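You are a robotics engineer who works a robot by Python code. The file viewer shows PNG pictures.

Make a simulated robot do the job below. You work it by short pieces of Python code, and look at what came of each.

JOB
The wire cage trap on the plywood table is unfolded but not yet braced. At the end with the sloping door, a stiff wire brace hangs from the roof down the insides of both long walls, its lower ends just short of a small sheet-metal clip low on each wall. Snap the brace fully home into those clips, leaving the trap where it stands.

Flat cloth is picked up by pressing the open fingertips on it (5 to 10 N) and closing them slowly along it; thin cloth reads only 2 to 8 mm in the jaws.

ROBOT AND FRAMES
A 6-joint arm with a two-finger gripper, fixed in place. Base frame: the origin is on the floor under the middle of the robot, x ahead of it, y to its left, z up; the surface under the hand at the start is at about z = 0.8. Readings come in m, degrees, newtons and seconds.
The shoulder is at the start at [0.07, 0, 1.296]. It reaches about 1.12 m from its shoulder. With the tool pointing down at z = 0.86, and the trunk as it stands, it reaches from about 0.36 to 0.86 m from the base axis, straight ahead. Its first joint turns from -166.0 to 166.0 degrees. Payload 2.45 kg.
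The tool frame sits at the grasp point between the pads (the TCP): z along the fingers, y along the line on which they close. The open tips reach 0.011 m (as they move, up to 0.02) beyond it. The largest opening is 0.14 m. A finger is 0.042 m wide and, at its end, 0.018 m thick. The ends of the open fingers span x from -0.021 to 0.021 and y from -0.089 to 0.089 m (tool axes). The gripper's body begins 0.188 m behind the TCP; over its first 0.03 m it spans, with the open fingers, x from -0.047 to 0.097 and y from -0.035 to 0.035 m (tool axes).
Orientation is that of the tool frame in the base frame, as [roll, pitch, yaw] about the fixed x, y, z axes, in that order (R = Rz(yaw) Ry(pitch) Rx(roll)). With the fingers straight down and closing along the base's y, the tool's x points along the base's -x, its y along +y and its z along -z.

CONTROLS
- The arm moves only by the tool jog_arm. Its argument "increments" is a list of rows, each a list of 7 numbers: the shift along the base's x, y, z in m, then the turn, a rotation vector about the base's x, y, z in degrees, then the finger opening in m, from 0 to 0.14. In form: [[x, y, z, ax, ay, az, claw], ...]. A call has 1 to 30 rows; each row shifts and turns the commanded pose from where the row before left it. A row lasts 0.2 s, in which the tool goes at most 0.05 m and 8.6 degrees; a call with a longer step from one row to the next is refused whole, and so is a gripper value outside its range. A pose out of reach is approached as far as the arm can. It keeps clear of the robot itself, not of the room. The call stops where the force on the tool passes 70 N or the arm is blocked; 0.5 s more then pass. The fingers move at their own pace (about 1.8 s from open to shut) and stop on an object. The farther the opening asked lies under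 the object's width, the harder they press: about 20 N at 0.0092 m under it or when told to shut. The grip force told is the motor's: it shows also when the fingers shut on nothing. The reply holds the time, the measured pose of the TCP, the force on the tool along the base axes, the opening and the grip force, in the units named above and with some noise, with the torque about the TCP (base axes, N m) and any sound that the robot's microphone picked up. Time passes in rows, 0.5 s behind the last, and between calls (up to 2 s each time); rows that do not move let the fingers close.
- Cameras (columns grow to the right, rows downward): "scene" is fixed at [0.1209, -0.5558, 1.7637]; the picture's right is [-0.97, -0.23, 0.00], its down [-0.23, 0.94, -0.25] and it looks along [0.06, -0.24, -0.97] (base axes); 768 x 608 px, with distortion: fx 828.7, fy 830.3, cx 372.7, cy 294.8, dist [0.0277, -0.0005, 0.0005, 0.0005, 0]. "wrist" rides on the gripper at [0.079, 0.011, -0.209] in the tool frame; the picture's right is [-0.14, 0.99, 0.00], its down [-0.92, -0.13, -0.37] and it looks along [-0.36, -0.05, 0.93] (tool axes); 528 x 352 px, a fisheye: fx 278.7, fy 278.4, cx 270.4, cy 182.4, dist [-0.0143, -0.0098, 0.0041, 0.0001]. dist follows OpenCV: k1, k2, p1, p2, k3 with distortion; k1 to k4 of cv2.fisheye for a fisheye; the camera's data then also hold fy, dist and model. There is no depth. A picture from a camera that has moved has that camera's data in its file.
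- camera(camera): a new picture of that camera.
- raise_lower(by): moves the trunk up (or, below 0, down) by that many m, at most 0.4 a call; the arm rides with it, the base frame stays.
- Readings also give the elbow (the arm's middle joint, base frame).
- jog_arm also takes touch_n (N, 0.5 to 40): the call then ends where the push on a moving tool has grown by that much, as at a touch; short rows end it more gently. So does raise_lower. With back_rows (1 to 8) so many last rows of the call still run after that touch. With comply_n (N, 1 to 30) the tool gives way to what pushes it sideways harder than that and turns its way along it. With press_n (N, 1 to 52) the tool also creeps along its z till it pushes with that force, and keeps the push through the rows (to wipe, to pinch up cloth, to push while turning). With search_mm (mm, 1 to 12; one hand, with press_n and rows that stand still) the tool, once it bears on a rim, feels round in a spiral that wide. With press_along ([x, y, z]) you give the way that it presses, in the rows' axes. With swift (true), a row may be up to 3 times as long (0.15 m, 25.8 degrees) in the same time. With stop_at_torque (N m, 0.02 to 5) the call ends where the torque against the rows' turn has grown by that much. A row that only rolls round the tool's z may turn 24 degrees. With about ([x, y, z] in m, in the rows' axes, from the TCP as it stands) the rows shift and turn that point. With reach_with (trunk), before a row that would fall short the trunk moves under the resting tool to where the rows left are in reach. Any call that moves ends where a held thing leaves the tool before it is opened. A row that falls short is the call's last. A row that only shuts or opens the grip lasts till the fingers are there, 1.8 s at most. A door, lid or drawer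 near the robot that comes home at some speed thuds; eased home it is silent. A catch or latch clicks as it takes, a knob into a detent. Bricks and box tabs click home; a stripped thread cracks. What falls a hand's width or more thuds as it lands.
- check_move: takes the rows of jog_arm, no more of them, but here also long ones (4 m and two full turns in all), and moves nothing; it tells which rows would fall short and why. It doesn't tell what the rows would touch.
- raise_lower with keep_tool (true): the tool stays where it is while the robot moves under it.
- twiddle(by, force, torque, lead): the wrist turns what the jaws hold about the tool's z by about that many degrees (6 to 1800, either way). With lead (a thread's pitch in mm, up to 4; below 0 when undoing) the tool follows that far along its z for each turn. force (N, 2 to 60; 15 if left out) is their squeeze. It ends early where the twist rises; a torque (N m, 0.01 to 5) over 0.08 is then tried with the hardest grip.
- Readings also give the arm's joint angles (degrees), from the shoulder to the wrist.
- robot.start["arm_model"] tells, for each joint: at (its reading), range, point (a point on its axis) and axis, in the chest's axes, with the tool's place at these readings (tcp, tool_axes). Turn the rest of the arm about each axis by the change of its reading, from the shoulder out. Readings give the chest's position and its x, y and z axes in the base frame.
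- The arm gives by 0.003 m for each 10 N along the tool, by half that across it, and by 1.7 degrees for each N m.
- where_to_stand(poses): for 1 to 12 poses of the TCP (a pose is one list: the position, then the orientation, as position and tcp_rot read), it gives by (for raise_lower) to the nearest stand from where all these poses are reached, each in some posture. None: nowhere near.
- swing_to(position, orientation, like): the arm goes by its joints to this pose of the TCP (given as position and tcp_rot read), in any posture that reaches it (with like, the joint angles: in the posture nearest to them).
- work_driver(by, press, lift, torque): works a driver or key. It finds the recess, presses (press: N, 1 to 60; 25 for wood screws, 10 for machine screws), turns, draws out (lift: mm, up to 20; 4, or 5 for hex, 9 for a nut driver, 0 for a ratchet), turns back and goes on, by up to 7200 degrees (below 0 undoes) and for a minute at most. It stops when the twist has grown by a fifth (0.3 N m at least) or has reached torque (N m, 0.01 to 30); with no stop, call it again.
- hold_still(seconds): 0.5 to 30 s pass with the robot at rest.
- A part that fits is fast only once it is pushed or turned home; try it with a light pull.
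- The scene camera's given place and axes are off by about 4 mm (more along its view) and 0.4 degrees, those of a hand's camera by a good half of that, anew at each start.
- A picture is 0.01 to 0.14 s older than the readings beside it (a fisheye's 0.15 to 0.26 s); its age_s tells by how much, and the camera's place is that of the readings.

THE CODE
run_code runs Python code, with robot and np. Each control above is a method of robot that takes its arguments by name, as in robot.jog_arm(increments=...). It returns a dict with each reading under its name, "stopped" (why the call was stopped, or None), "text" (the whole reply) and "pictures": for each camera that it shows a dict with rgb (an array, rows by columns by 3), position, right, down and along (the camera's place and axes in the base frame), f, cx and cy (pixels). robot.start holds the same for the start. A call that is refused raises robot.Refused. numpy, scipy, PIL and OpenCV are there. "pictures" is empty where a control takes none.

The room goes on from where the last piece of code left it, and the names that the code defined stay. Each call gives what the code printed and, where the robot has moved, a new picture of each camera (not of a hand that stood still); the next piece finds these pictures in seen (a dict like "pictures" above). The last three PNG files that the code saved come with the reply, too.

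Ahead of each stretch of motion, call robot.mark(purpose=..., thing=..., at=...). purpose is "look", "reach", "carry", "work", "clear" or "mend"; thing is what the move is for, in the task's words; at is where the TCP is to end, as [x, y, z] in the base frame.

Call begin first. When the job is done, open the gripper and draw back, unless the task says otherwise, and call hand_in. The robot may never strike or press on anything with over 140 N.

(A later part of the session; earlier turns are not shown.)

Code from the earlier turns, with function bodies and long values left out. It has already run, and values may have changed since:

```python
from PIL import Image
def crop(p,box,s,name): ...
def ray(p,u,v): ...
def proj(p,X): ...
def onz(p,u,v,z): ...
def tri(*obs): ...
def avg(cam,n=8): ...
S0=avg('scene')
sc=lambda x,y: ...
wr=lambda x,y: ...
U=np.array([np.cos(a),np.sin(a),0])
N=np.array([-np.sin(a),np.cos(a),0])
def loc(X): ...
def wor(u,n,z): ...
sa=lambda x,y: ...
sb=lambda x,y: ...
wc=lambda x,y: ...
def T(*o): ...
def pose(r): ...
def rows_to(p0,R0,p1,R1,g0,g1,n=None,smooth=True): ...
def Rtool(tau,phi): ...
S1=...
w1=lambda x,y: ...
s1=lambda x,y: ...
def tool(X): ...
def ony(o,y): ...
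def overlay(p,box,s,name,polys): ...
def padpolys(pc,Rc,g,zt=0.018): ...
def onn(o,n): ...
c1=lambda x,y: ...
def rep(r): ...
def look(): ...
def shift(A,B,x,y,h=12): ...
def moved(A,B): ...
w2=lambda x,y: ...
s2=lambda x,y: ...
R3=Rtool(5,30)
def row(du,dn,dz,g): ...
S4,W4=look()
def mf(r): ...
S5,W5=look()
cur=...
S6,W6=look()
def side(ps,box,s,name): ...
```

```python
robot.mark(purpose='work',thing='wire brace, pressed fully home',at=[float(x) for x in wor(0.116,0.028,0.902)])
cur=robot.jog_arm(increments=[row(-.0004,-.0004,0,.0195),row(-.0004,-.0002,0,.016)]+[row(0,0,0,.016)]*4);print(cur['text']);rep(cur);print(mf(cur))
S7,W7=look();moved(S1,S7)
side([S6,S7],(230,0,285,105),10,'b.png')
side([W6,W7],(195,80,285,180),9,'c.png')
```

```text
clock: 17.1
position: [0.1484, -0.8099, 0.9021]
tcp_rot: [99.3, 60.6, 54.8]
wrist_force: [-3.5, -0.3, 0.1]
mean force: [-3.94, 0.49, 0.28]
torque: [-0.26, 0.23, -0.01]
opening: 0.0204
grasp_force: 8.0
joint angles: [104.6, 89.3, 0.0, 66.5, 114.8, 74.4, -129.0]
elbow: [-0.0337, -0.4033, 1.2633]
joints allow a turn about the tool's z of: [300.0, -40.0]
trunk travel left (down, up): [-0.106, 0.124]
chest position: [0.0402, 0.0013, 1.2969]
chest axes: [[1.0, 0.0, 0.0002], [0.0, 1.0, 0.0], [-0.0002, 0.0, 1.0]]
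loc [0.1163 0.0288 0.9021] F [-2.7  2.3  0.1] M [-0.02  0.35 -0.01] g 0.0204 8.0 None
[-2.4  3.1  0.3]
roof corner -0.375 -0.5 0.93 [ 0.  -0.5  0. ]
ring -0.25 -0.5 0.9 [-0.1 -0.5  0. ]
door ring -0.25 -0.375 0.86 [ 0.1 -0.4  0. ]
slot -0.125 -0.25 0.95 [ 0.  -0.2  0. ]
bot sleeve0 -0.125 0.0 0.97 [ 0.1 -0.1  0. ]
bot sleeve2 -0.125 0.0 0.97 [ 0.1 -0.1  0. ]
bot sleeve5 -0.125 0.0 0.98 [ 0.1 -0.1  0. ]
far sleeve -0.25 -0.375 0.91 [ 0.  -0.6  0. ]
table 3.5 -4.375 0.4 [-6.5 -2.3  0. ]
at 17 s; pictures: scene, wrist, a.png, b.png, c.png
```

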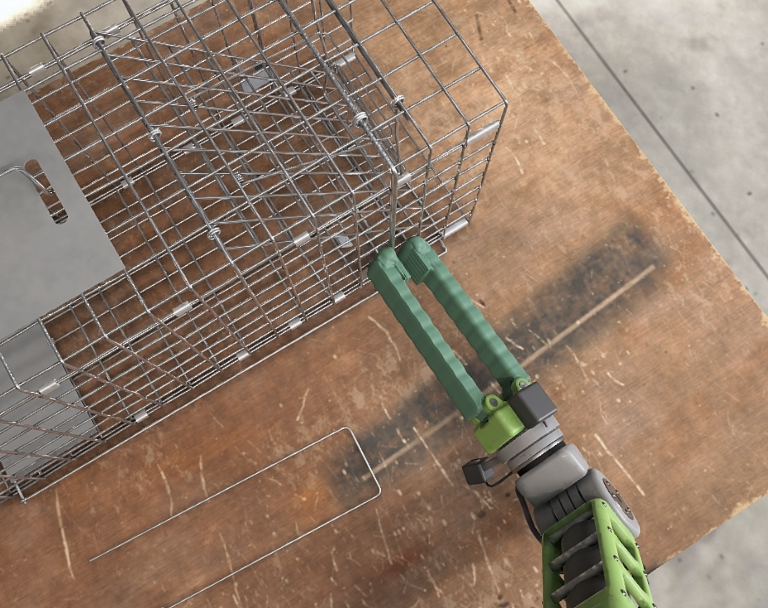

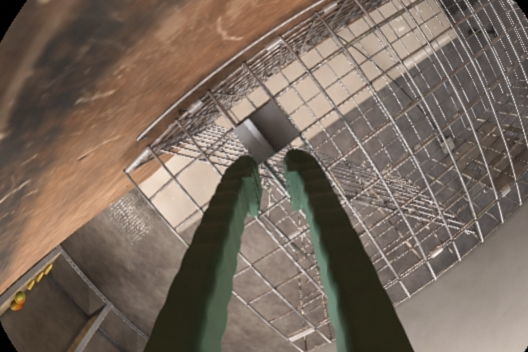

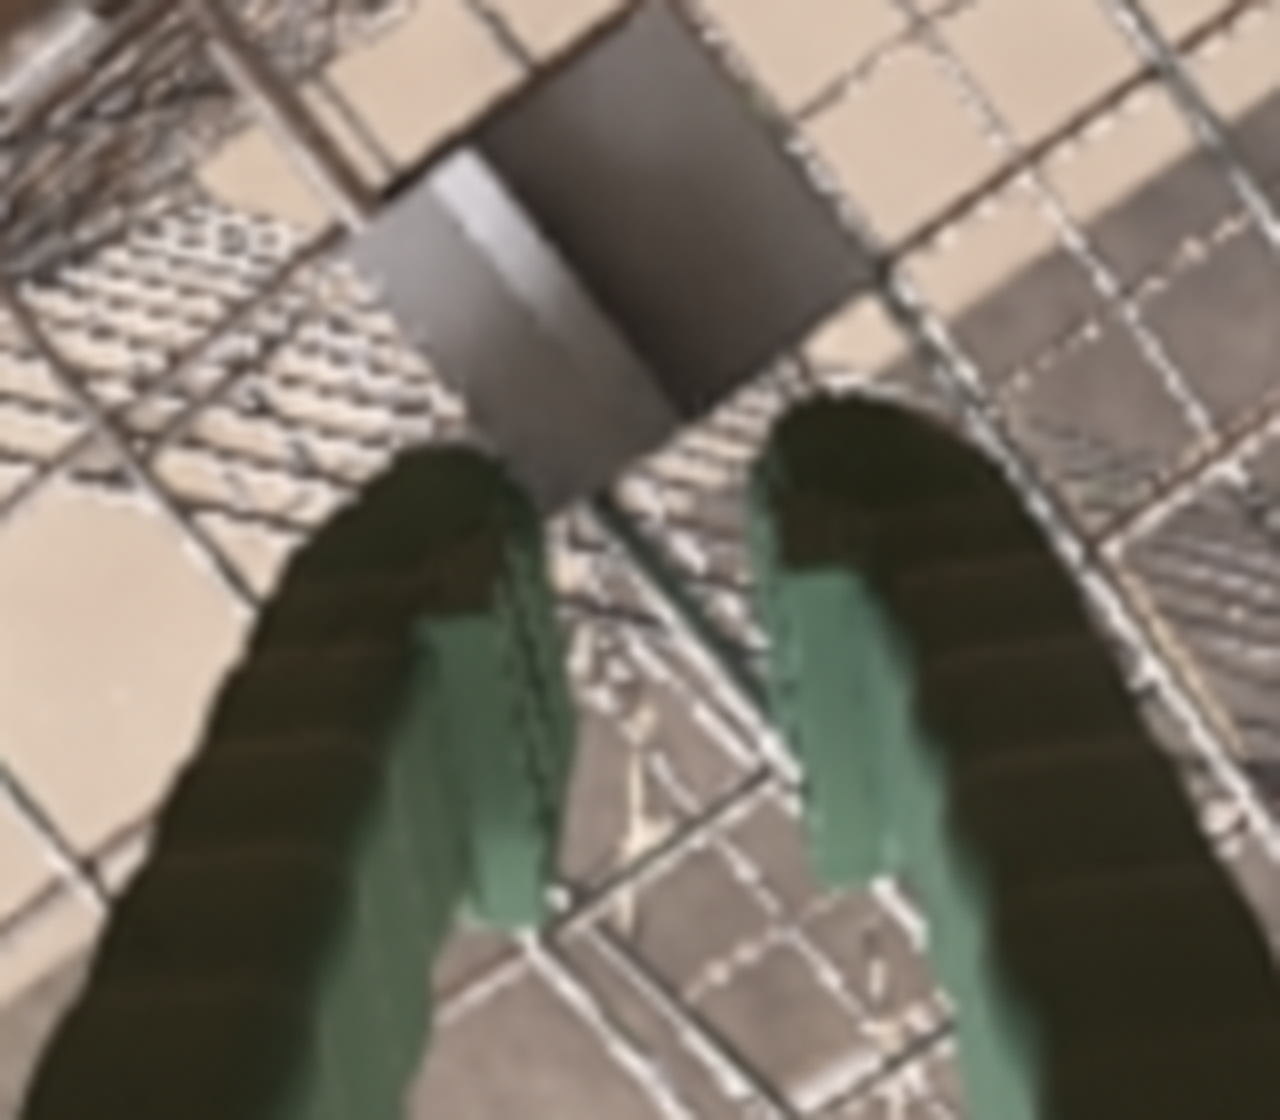

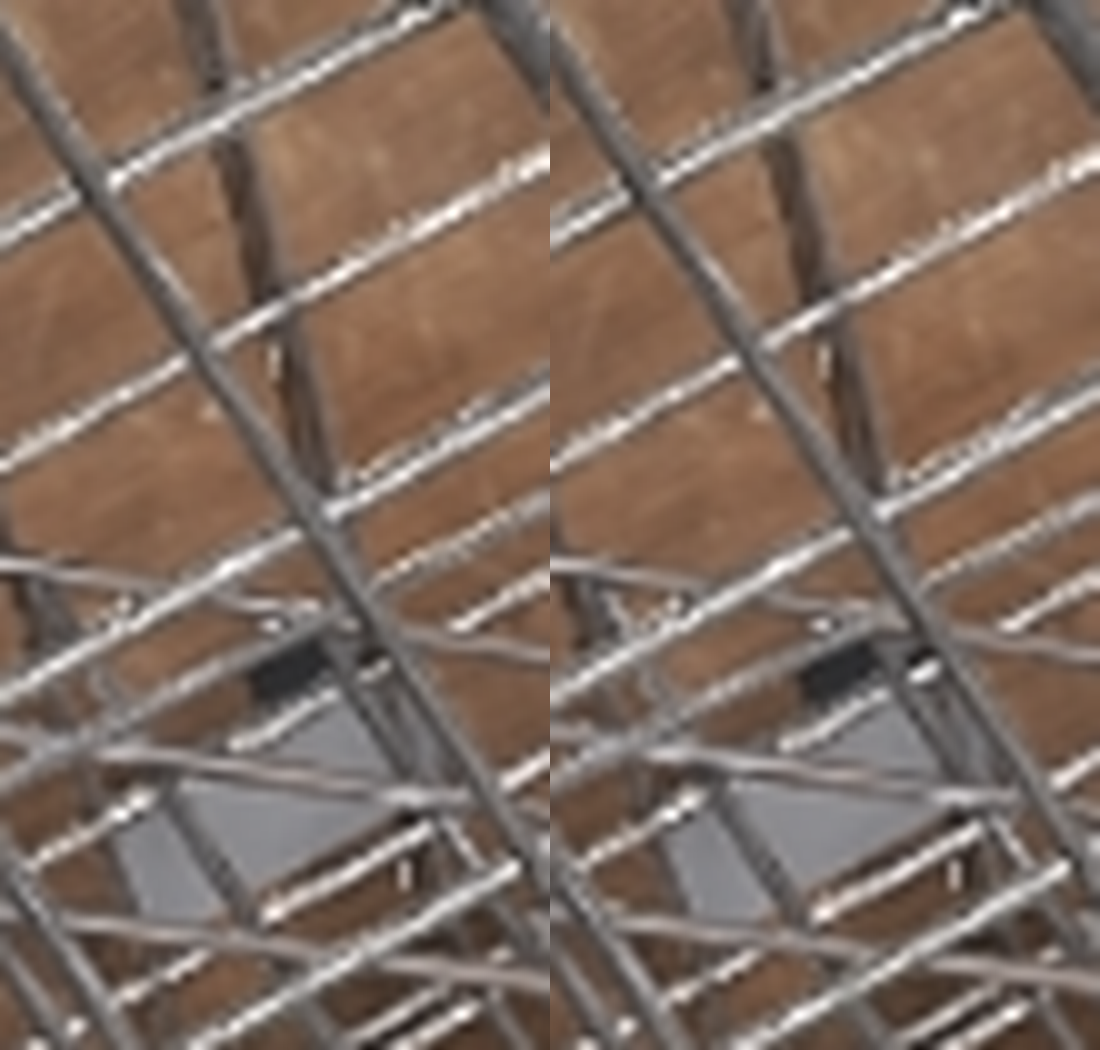

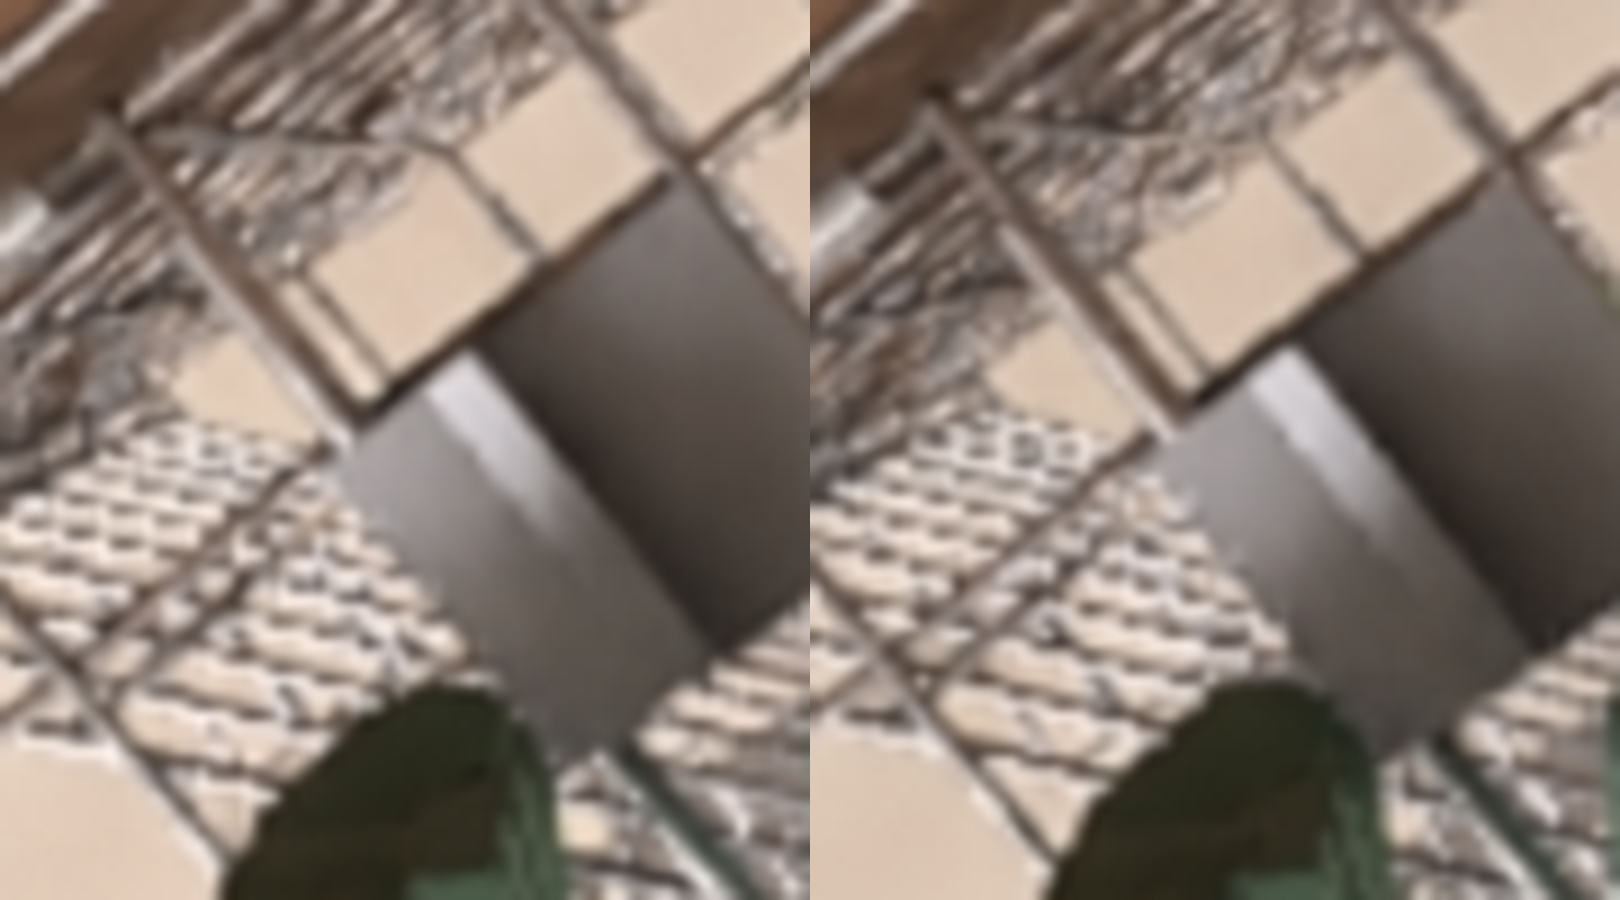

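```python
pc,Rc=pose(cur);pe=wor(0.11,0.13,0.96)
first=[row(0,0,0,.032),row(0,0.0005,0,.04),row(0,0.002,0,.045)]
rows=first+rows_to(pc+N*0.0025,R3,pe,Rtool(15,30),0.045,0.08,n=8)
r=robot.check_move(increments=rows);print(r['text'])
if 'every row is in reach' in r['text']:
    robot.mark(purpose='clear',thing='wire brace and cage trap',at=[float(x) for x in pe])
    cur=robot.jog_arm(increments=rows);print(cur['text']);rep(cur)
    S8=avg('scene');W8=avg('wrist');moved(S0,S8)
    side([S0,S8],(365,235,415,290),16,'a.png')
    side([S0,S8],(230,30,285,105),14,'b.png')
    crop(W8,(180,70,360,250),6,'c.png')
```

```text
every row is in reach
clock: 20.5
position: [0.074, -0.7427, 0.9605]
tcp_rot: [114.4, 56.9, 72.5]
wrist_force: [1.0, -0.4, 0.0]
torque: [-0.01, -0.01, 0.04]
opening: 0.0788
grasp_force: 0.1
joint angles: [113.8, 74.5, 0.0, 82.1, 97.9, 72.4, -125.4]
elbow: [-0.0956, -0.3762, 1.3677]
joints allow a turn about the tool's z of: [290.0, -40.0]
trunk travel left (down, up): [-0.106, 0.124]
chest position: [0.0403, 0.0012, 1.2969]
chest axes: [[1.0, 0.0, 0.0001], [0.0, 1.0, 0.0001], [-0.0001, -0.0001, 1.0]]
loc [0.1111 0.1289 0.9605] F [ 0.4 -1.   0. ] M [-0.01 -0.    0.04] g 0.0788 0.1 None
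roof corner -0.375 -0.375 0.93 [ 0.1 -0.4  0. ]
ring -0.25 -0.5 0.9 [-0.1 -0.5  0. ]
door ring -0.25 -0.375 0.85 [ 0.1 -0.4  0. ]
slot -0.125 -0.25 0.95 [ 0.  -0.2  0. ]
bot sleeve0 -0.125 0.0 0.98 [ 0.1 -0.1  0. ]
bot sleeve2 -0.125 0.0 0.97 [ 0.1 -0.1  0. ]
bot sleeve5 -0.125 0.0 0.97 [ 0.1 -0.1  0. ]
far sleeve -0.25 -0.375 0.91 [ 0.  -0.6  0. ]
table -0.5 -0.25 0.53 [ 0.4 -0.6  0. ]
at 21 s; pictures: scene, wrist, a.png, b.png, c.png
```

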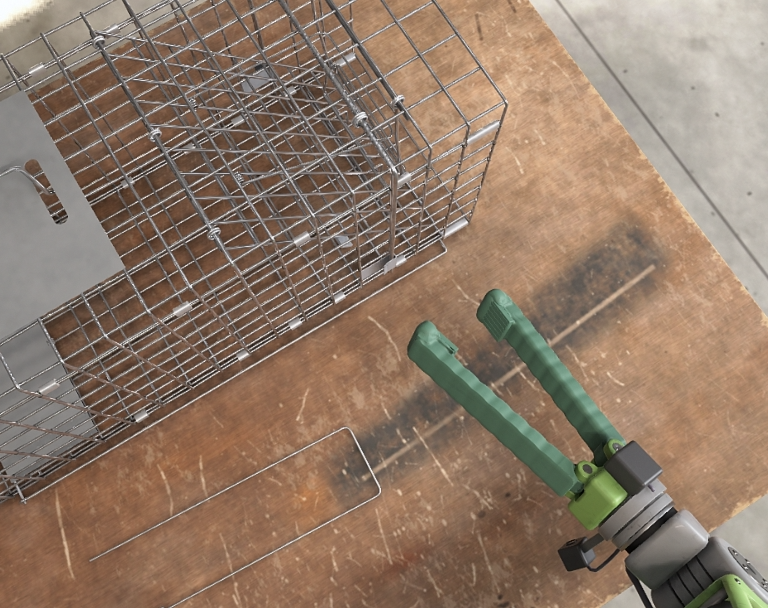

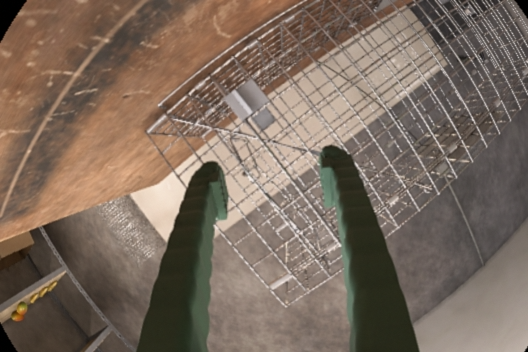

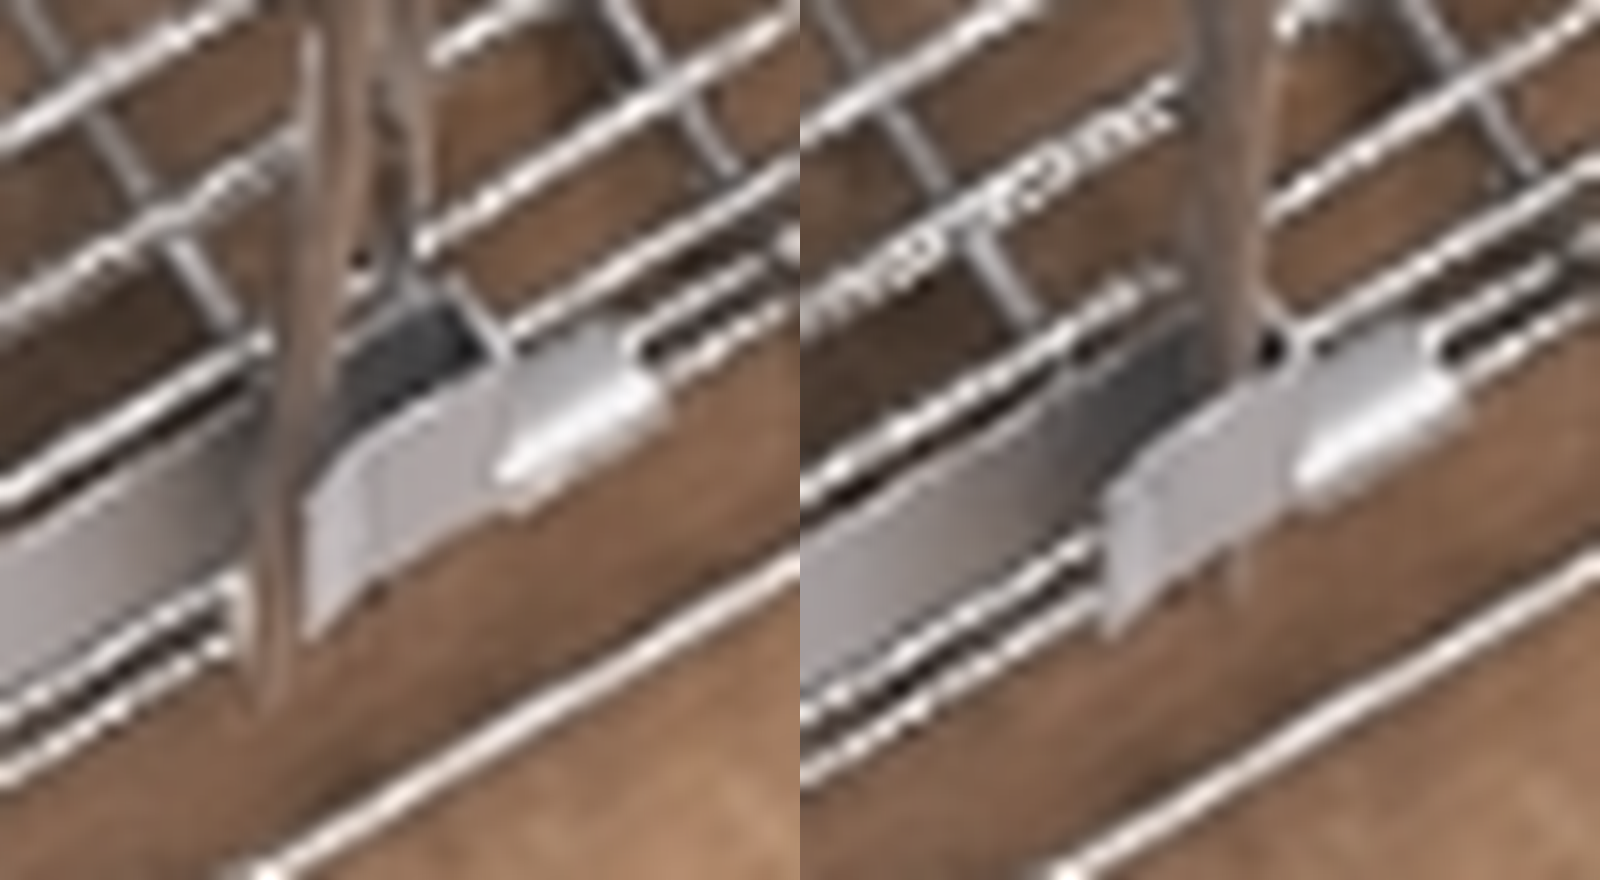

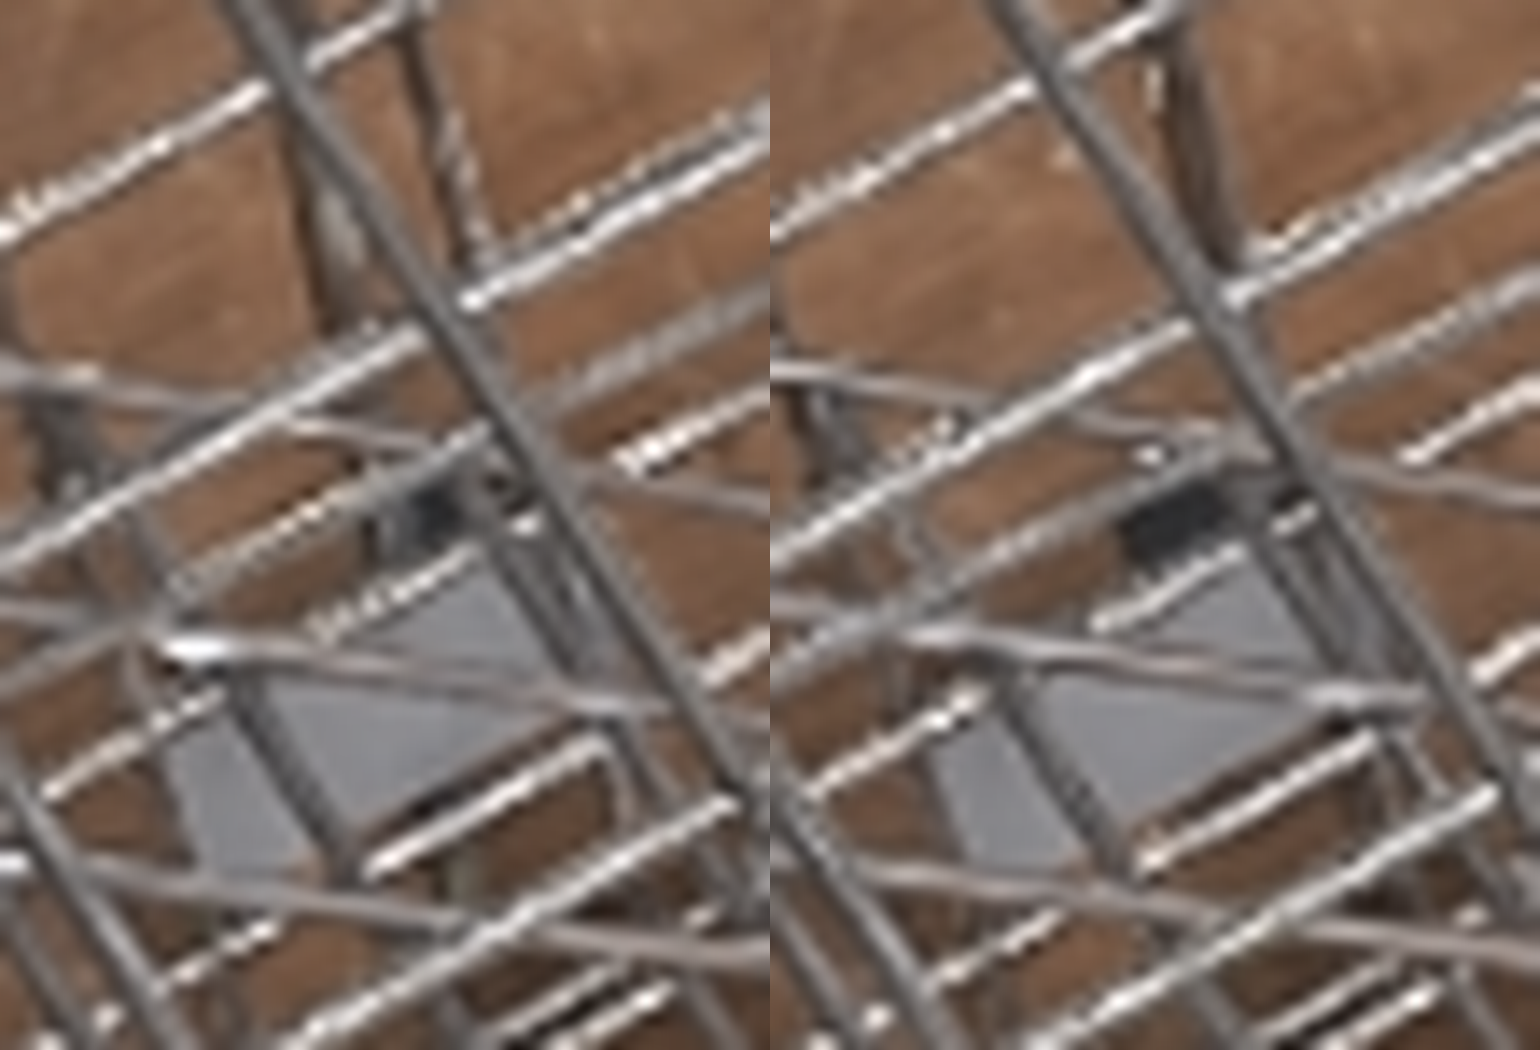

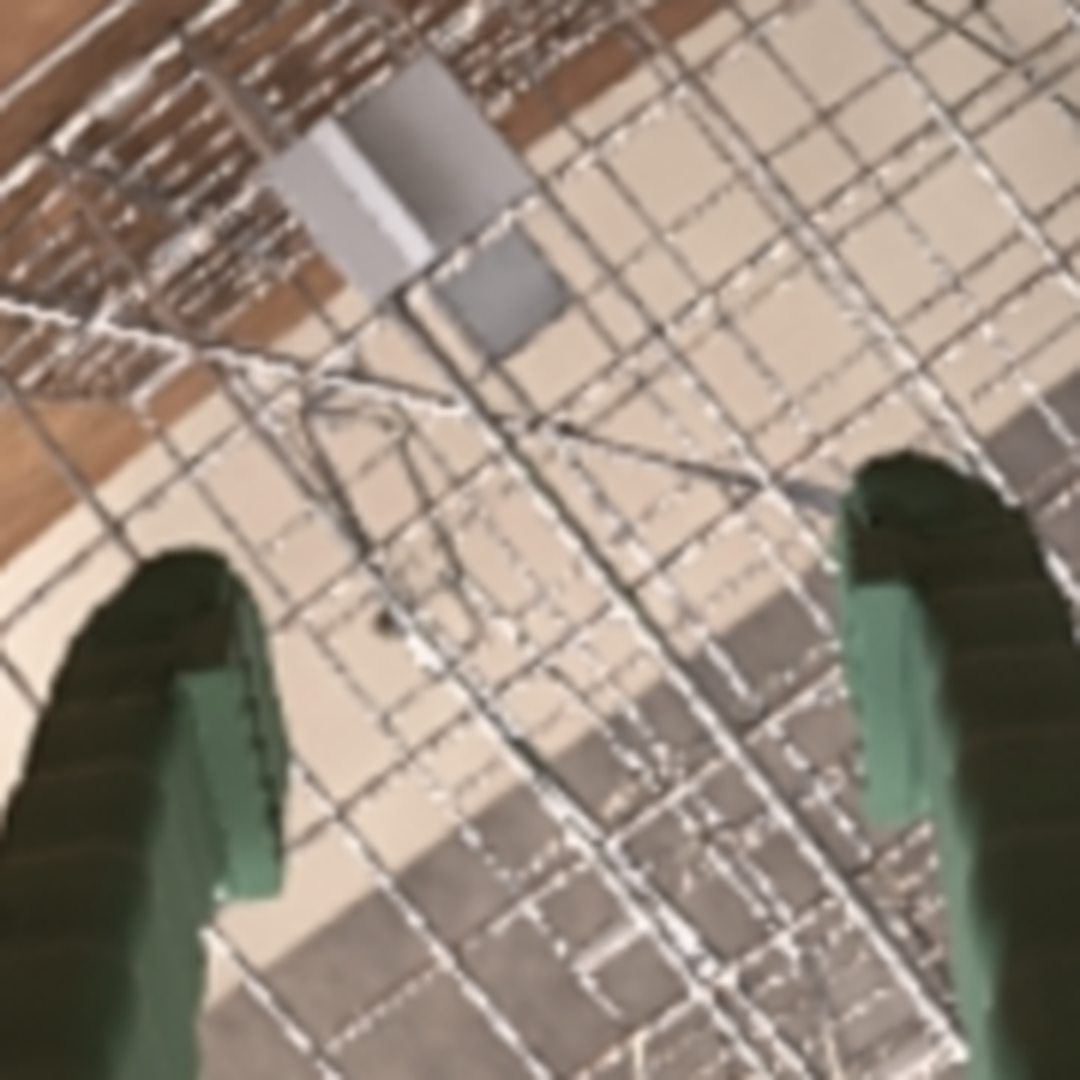

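Request:
hand_in()

```text
Handed in.
```

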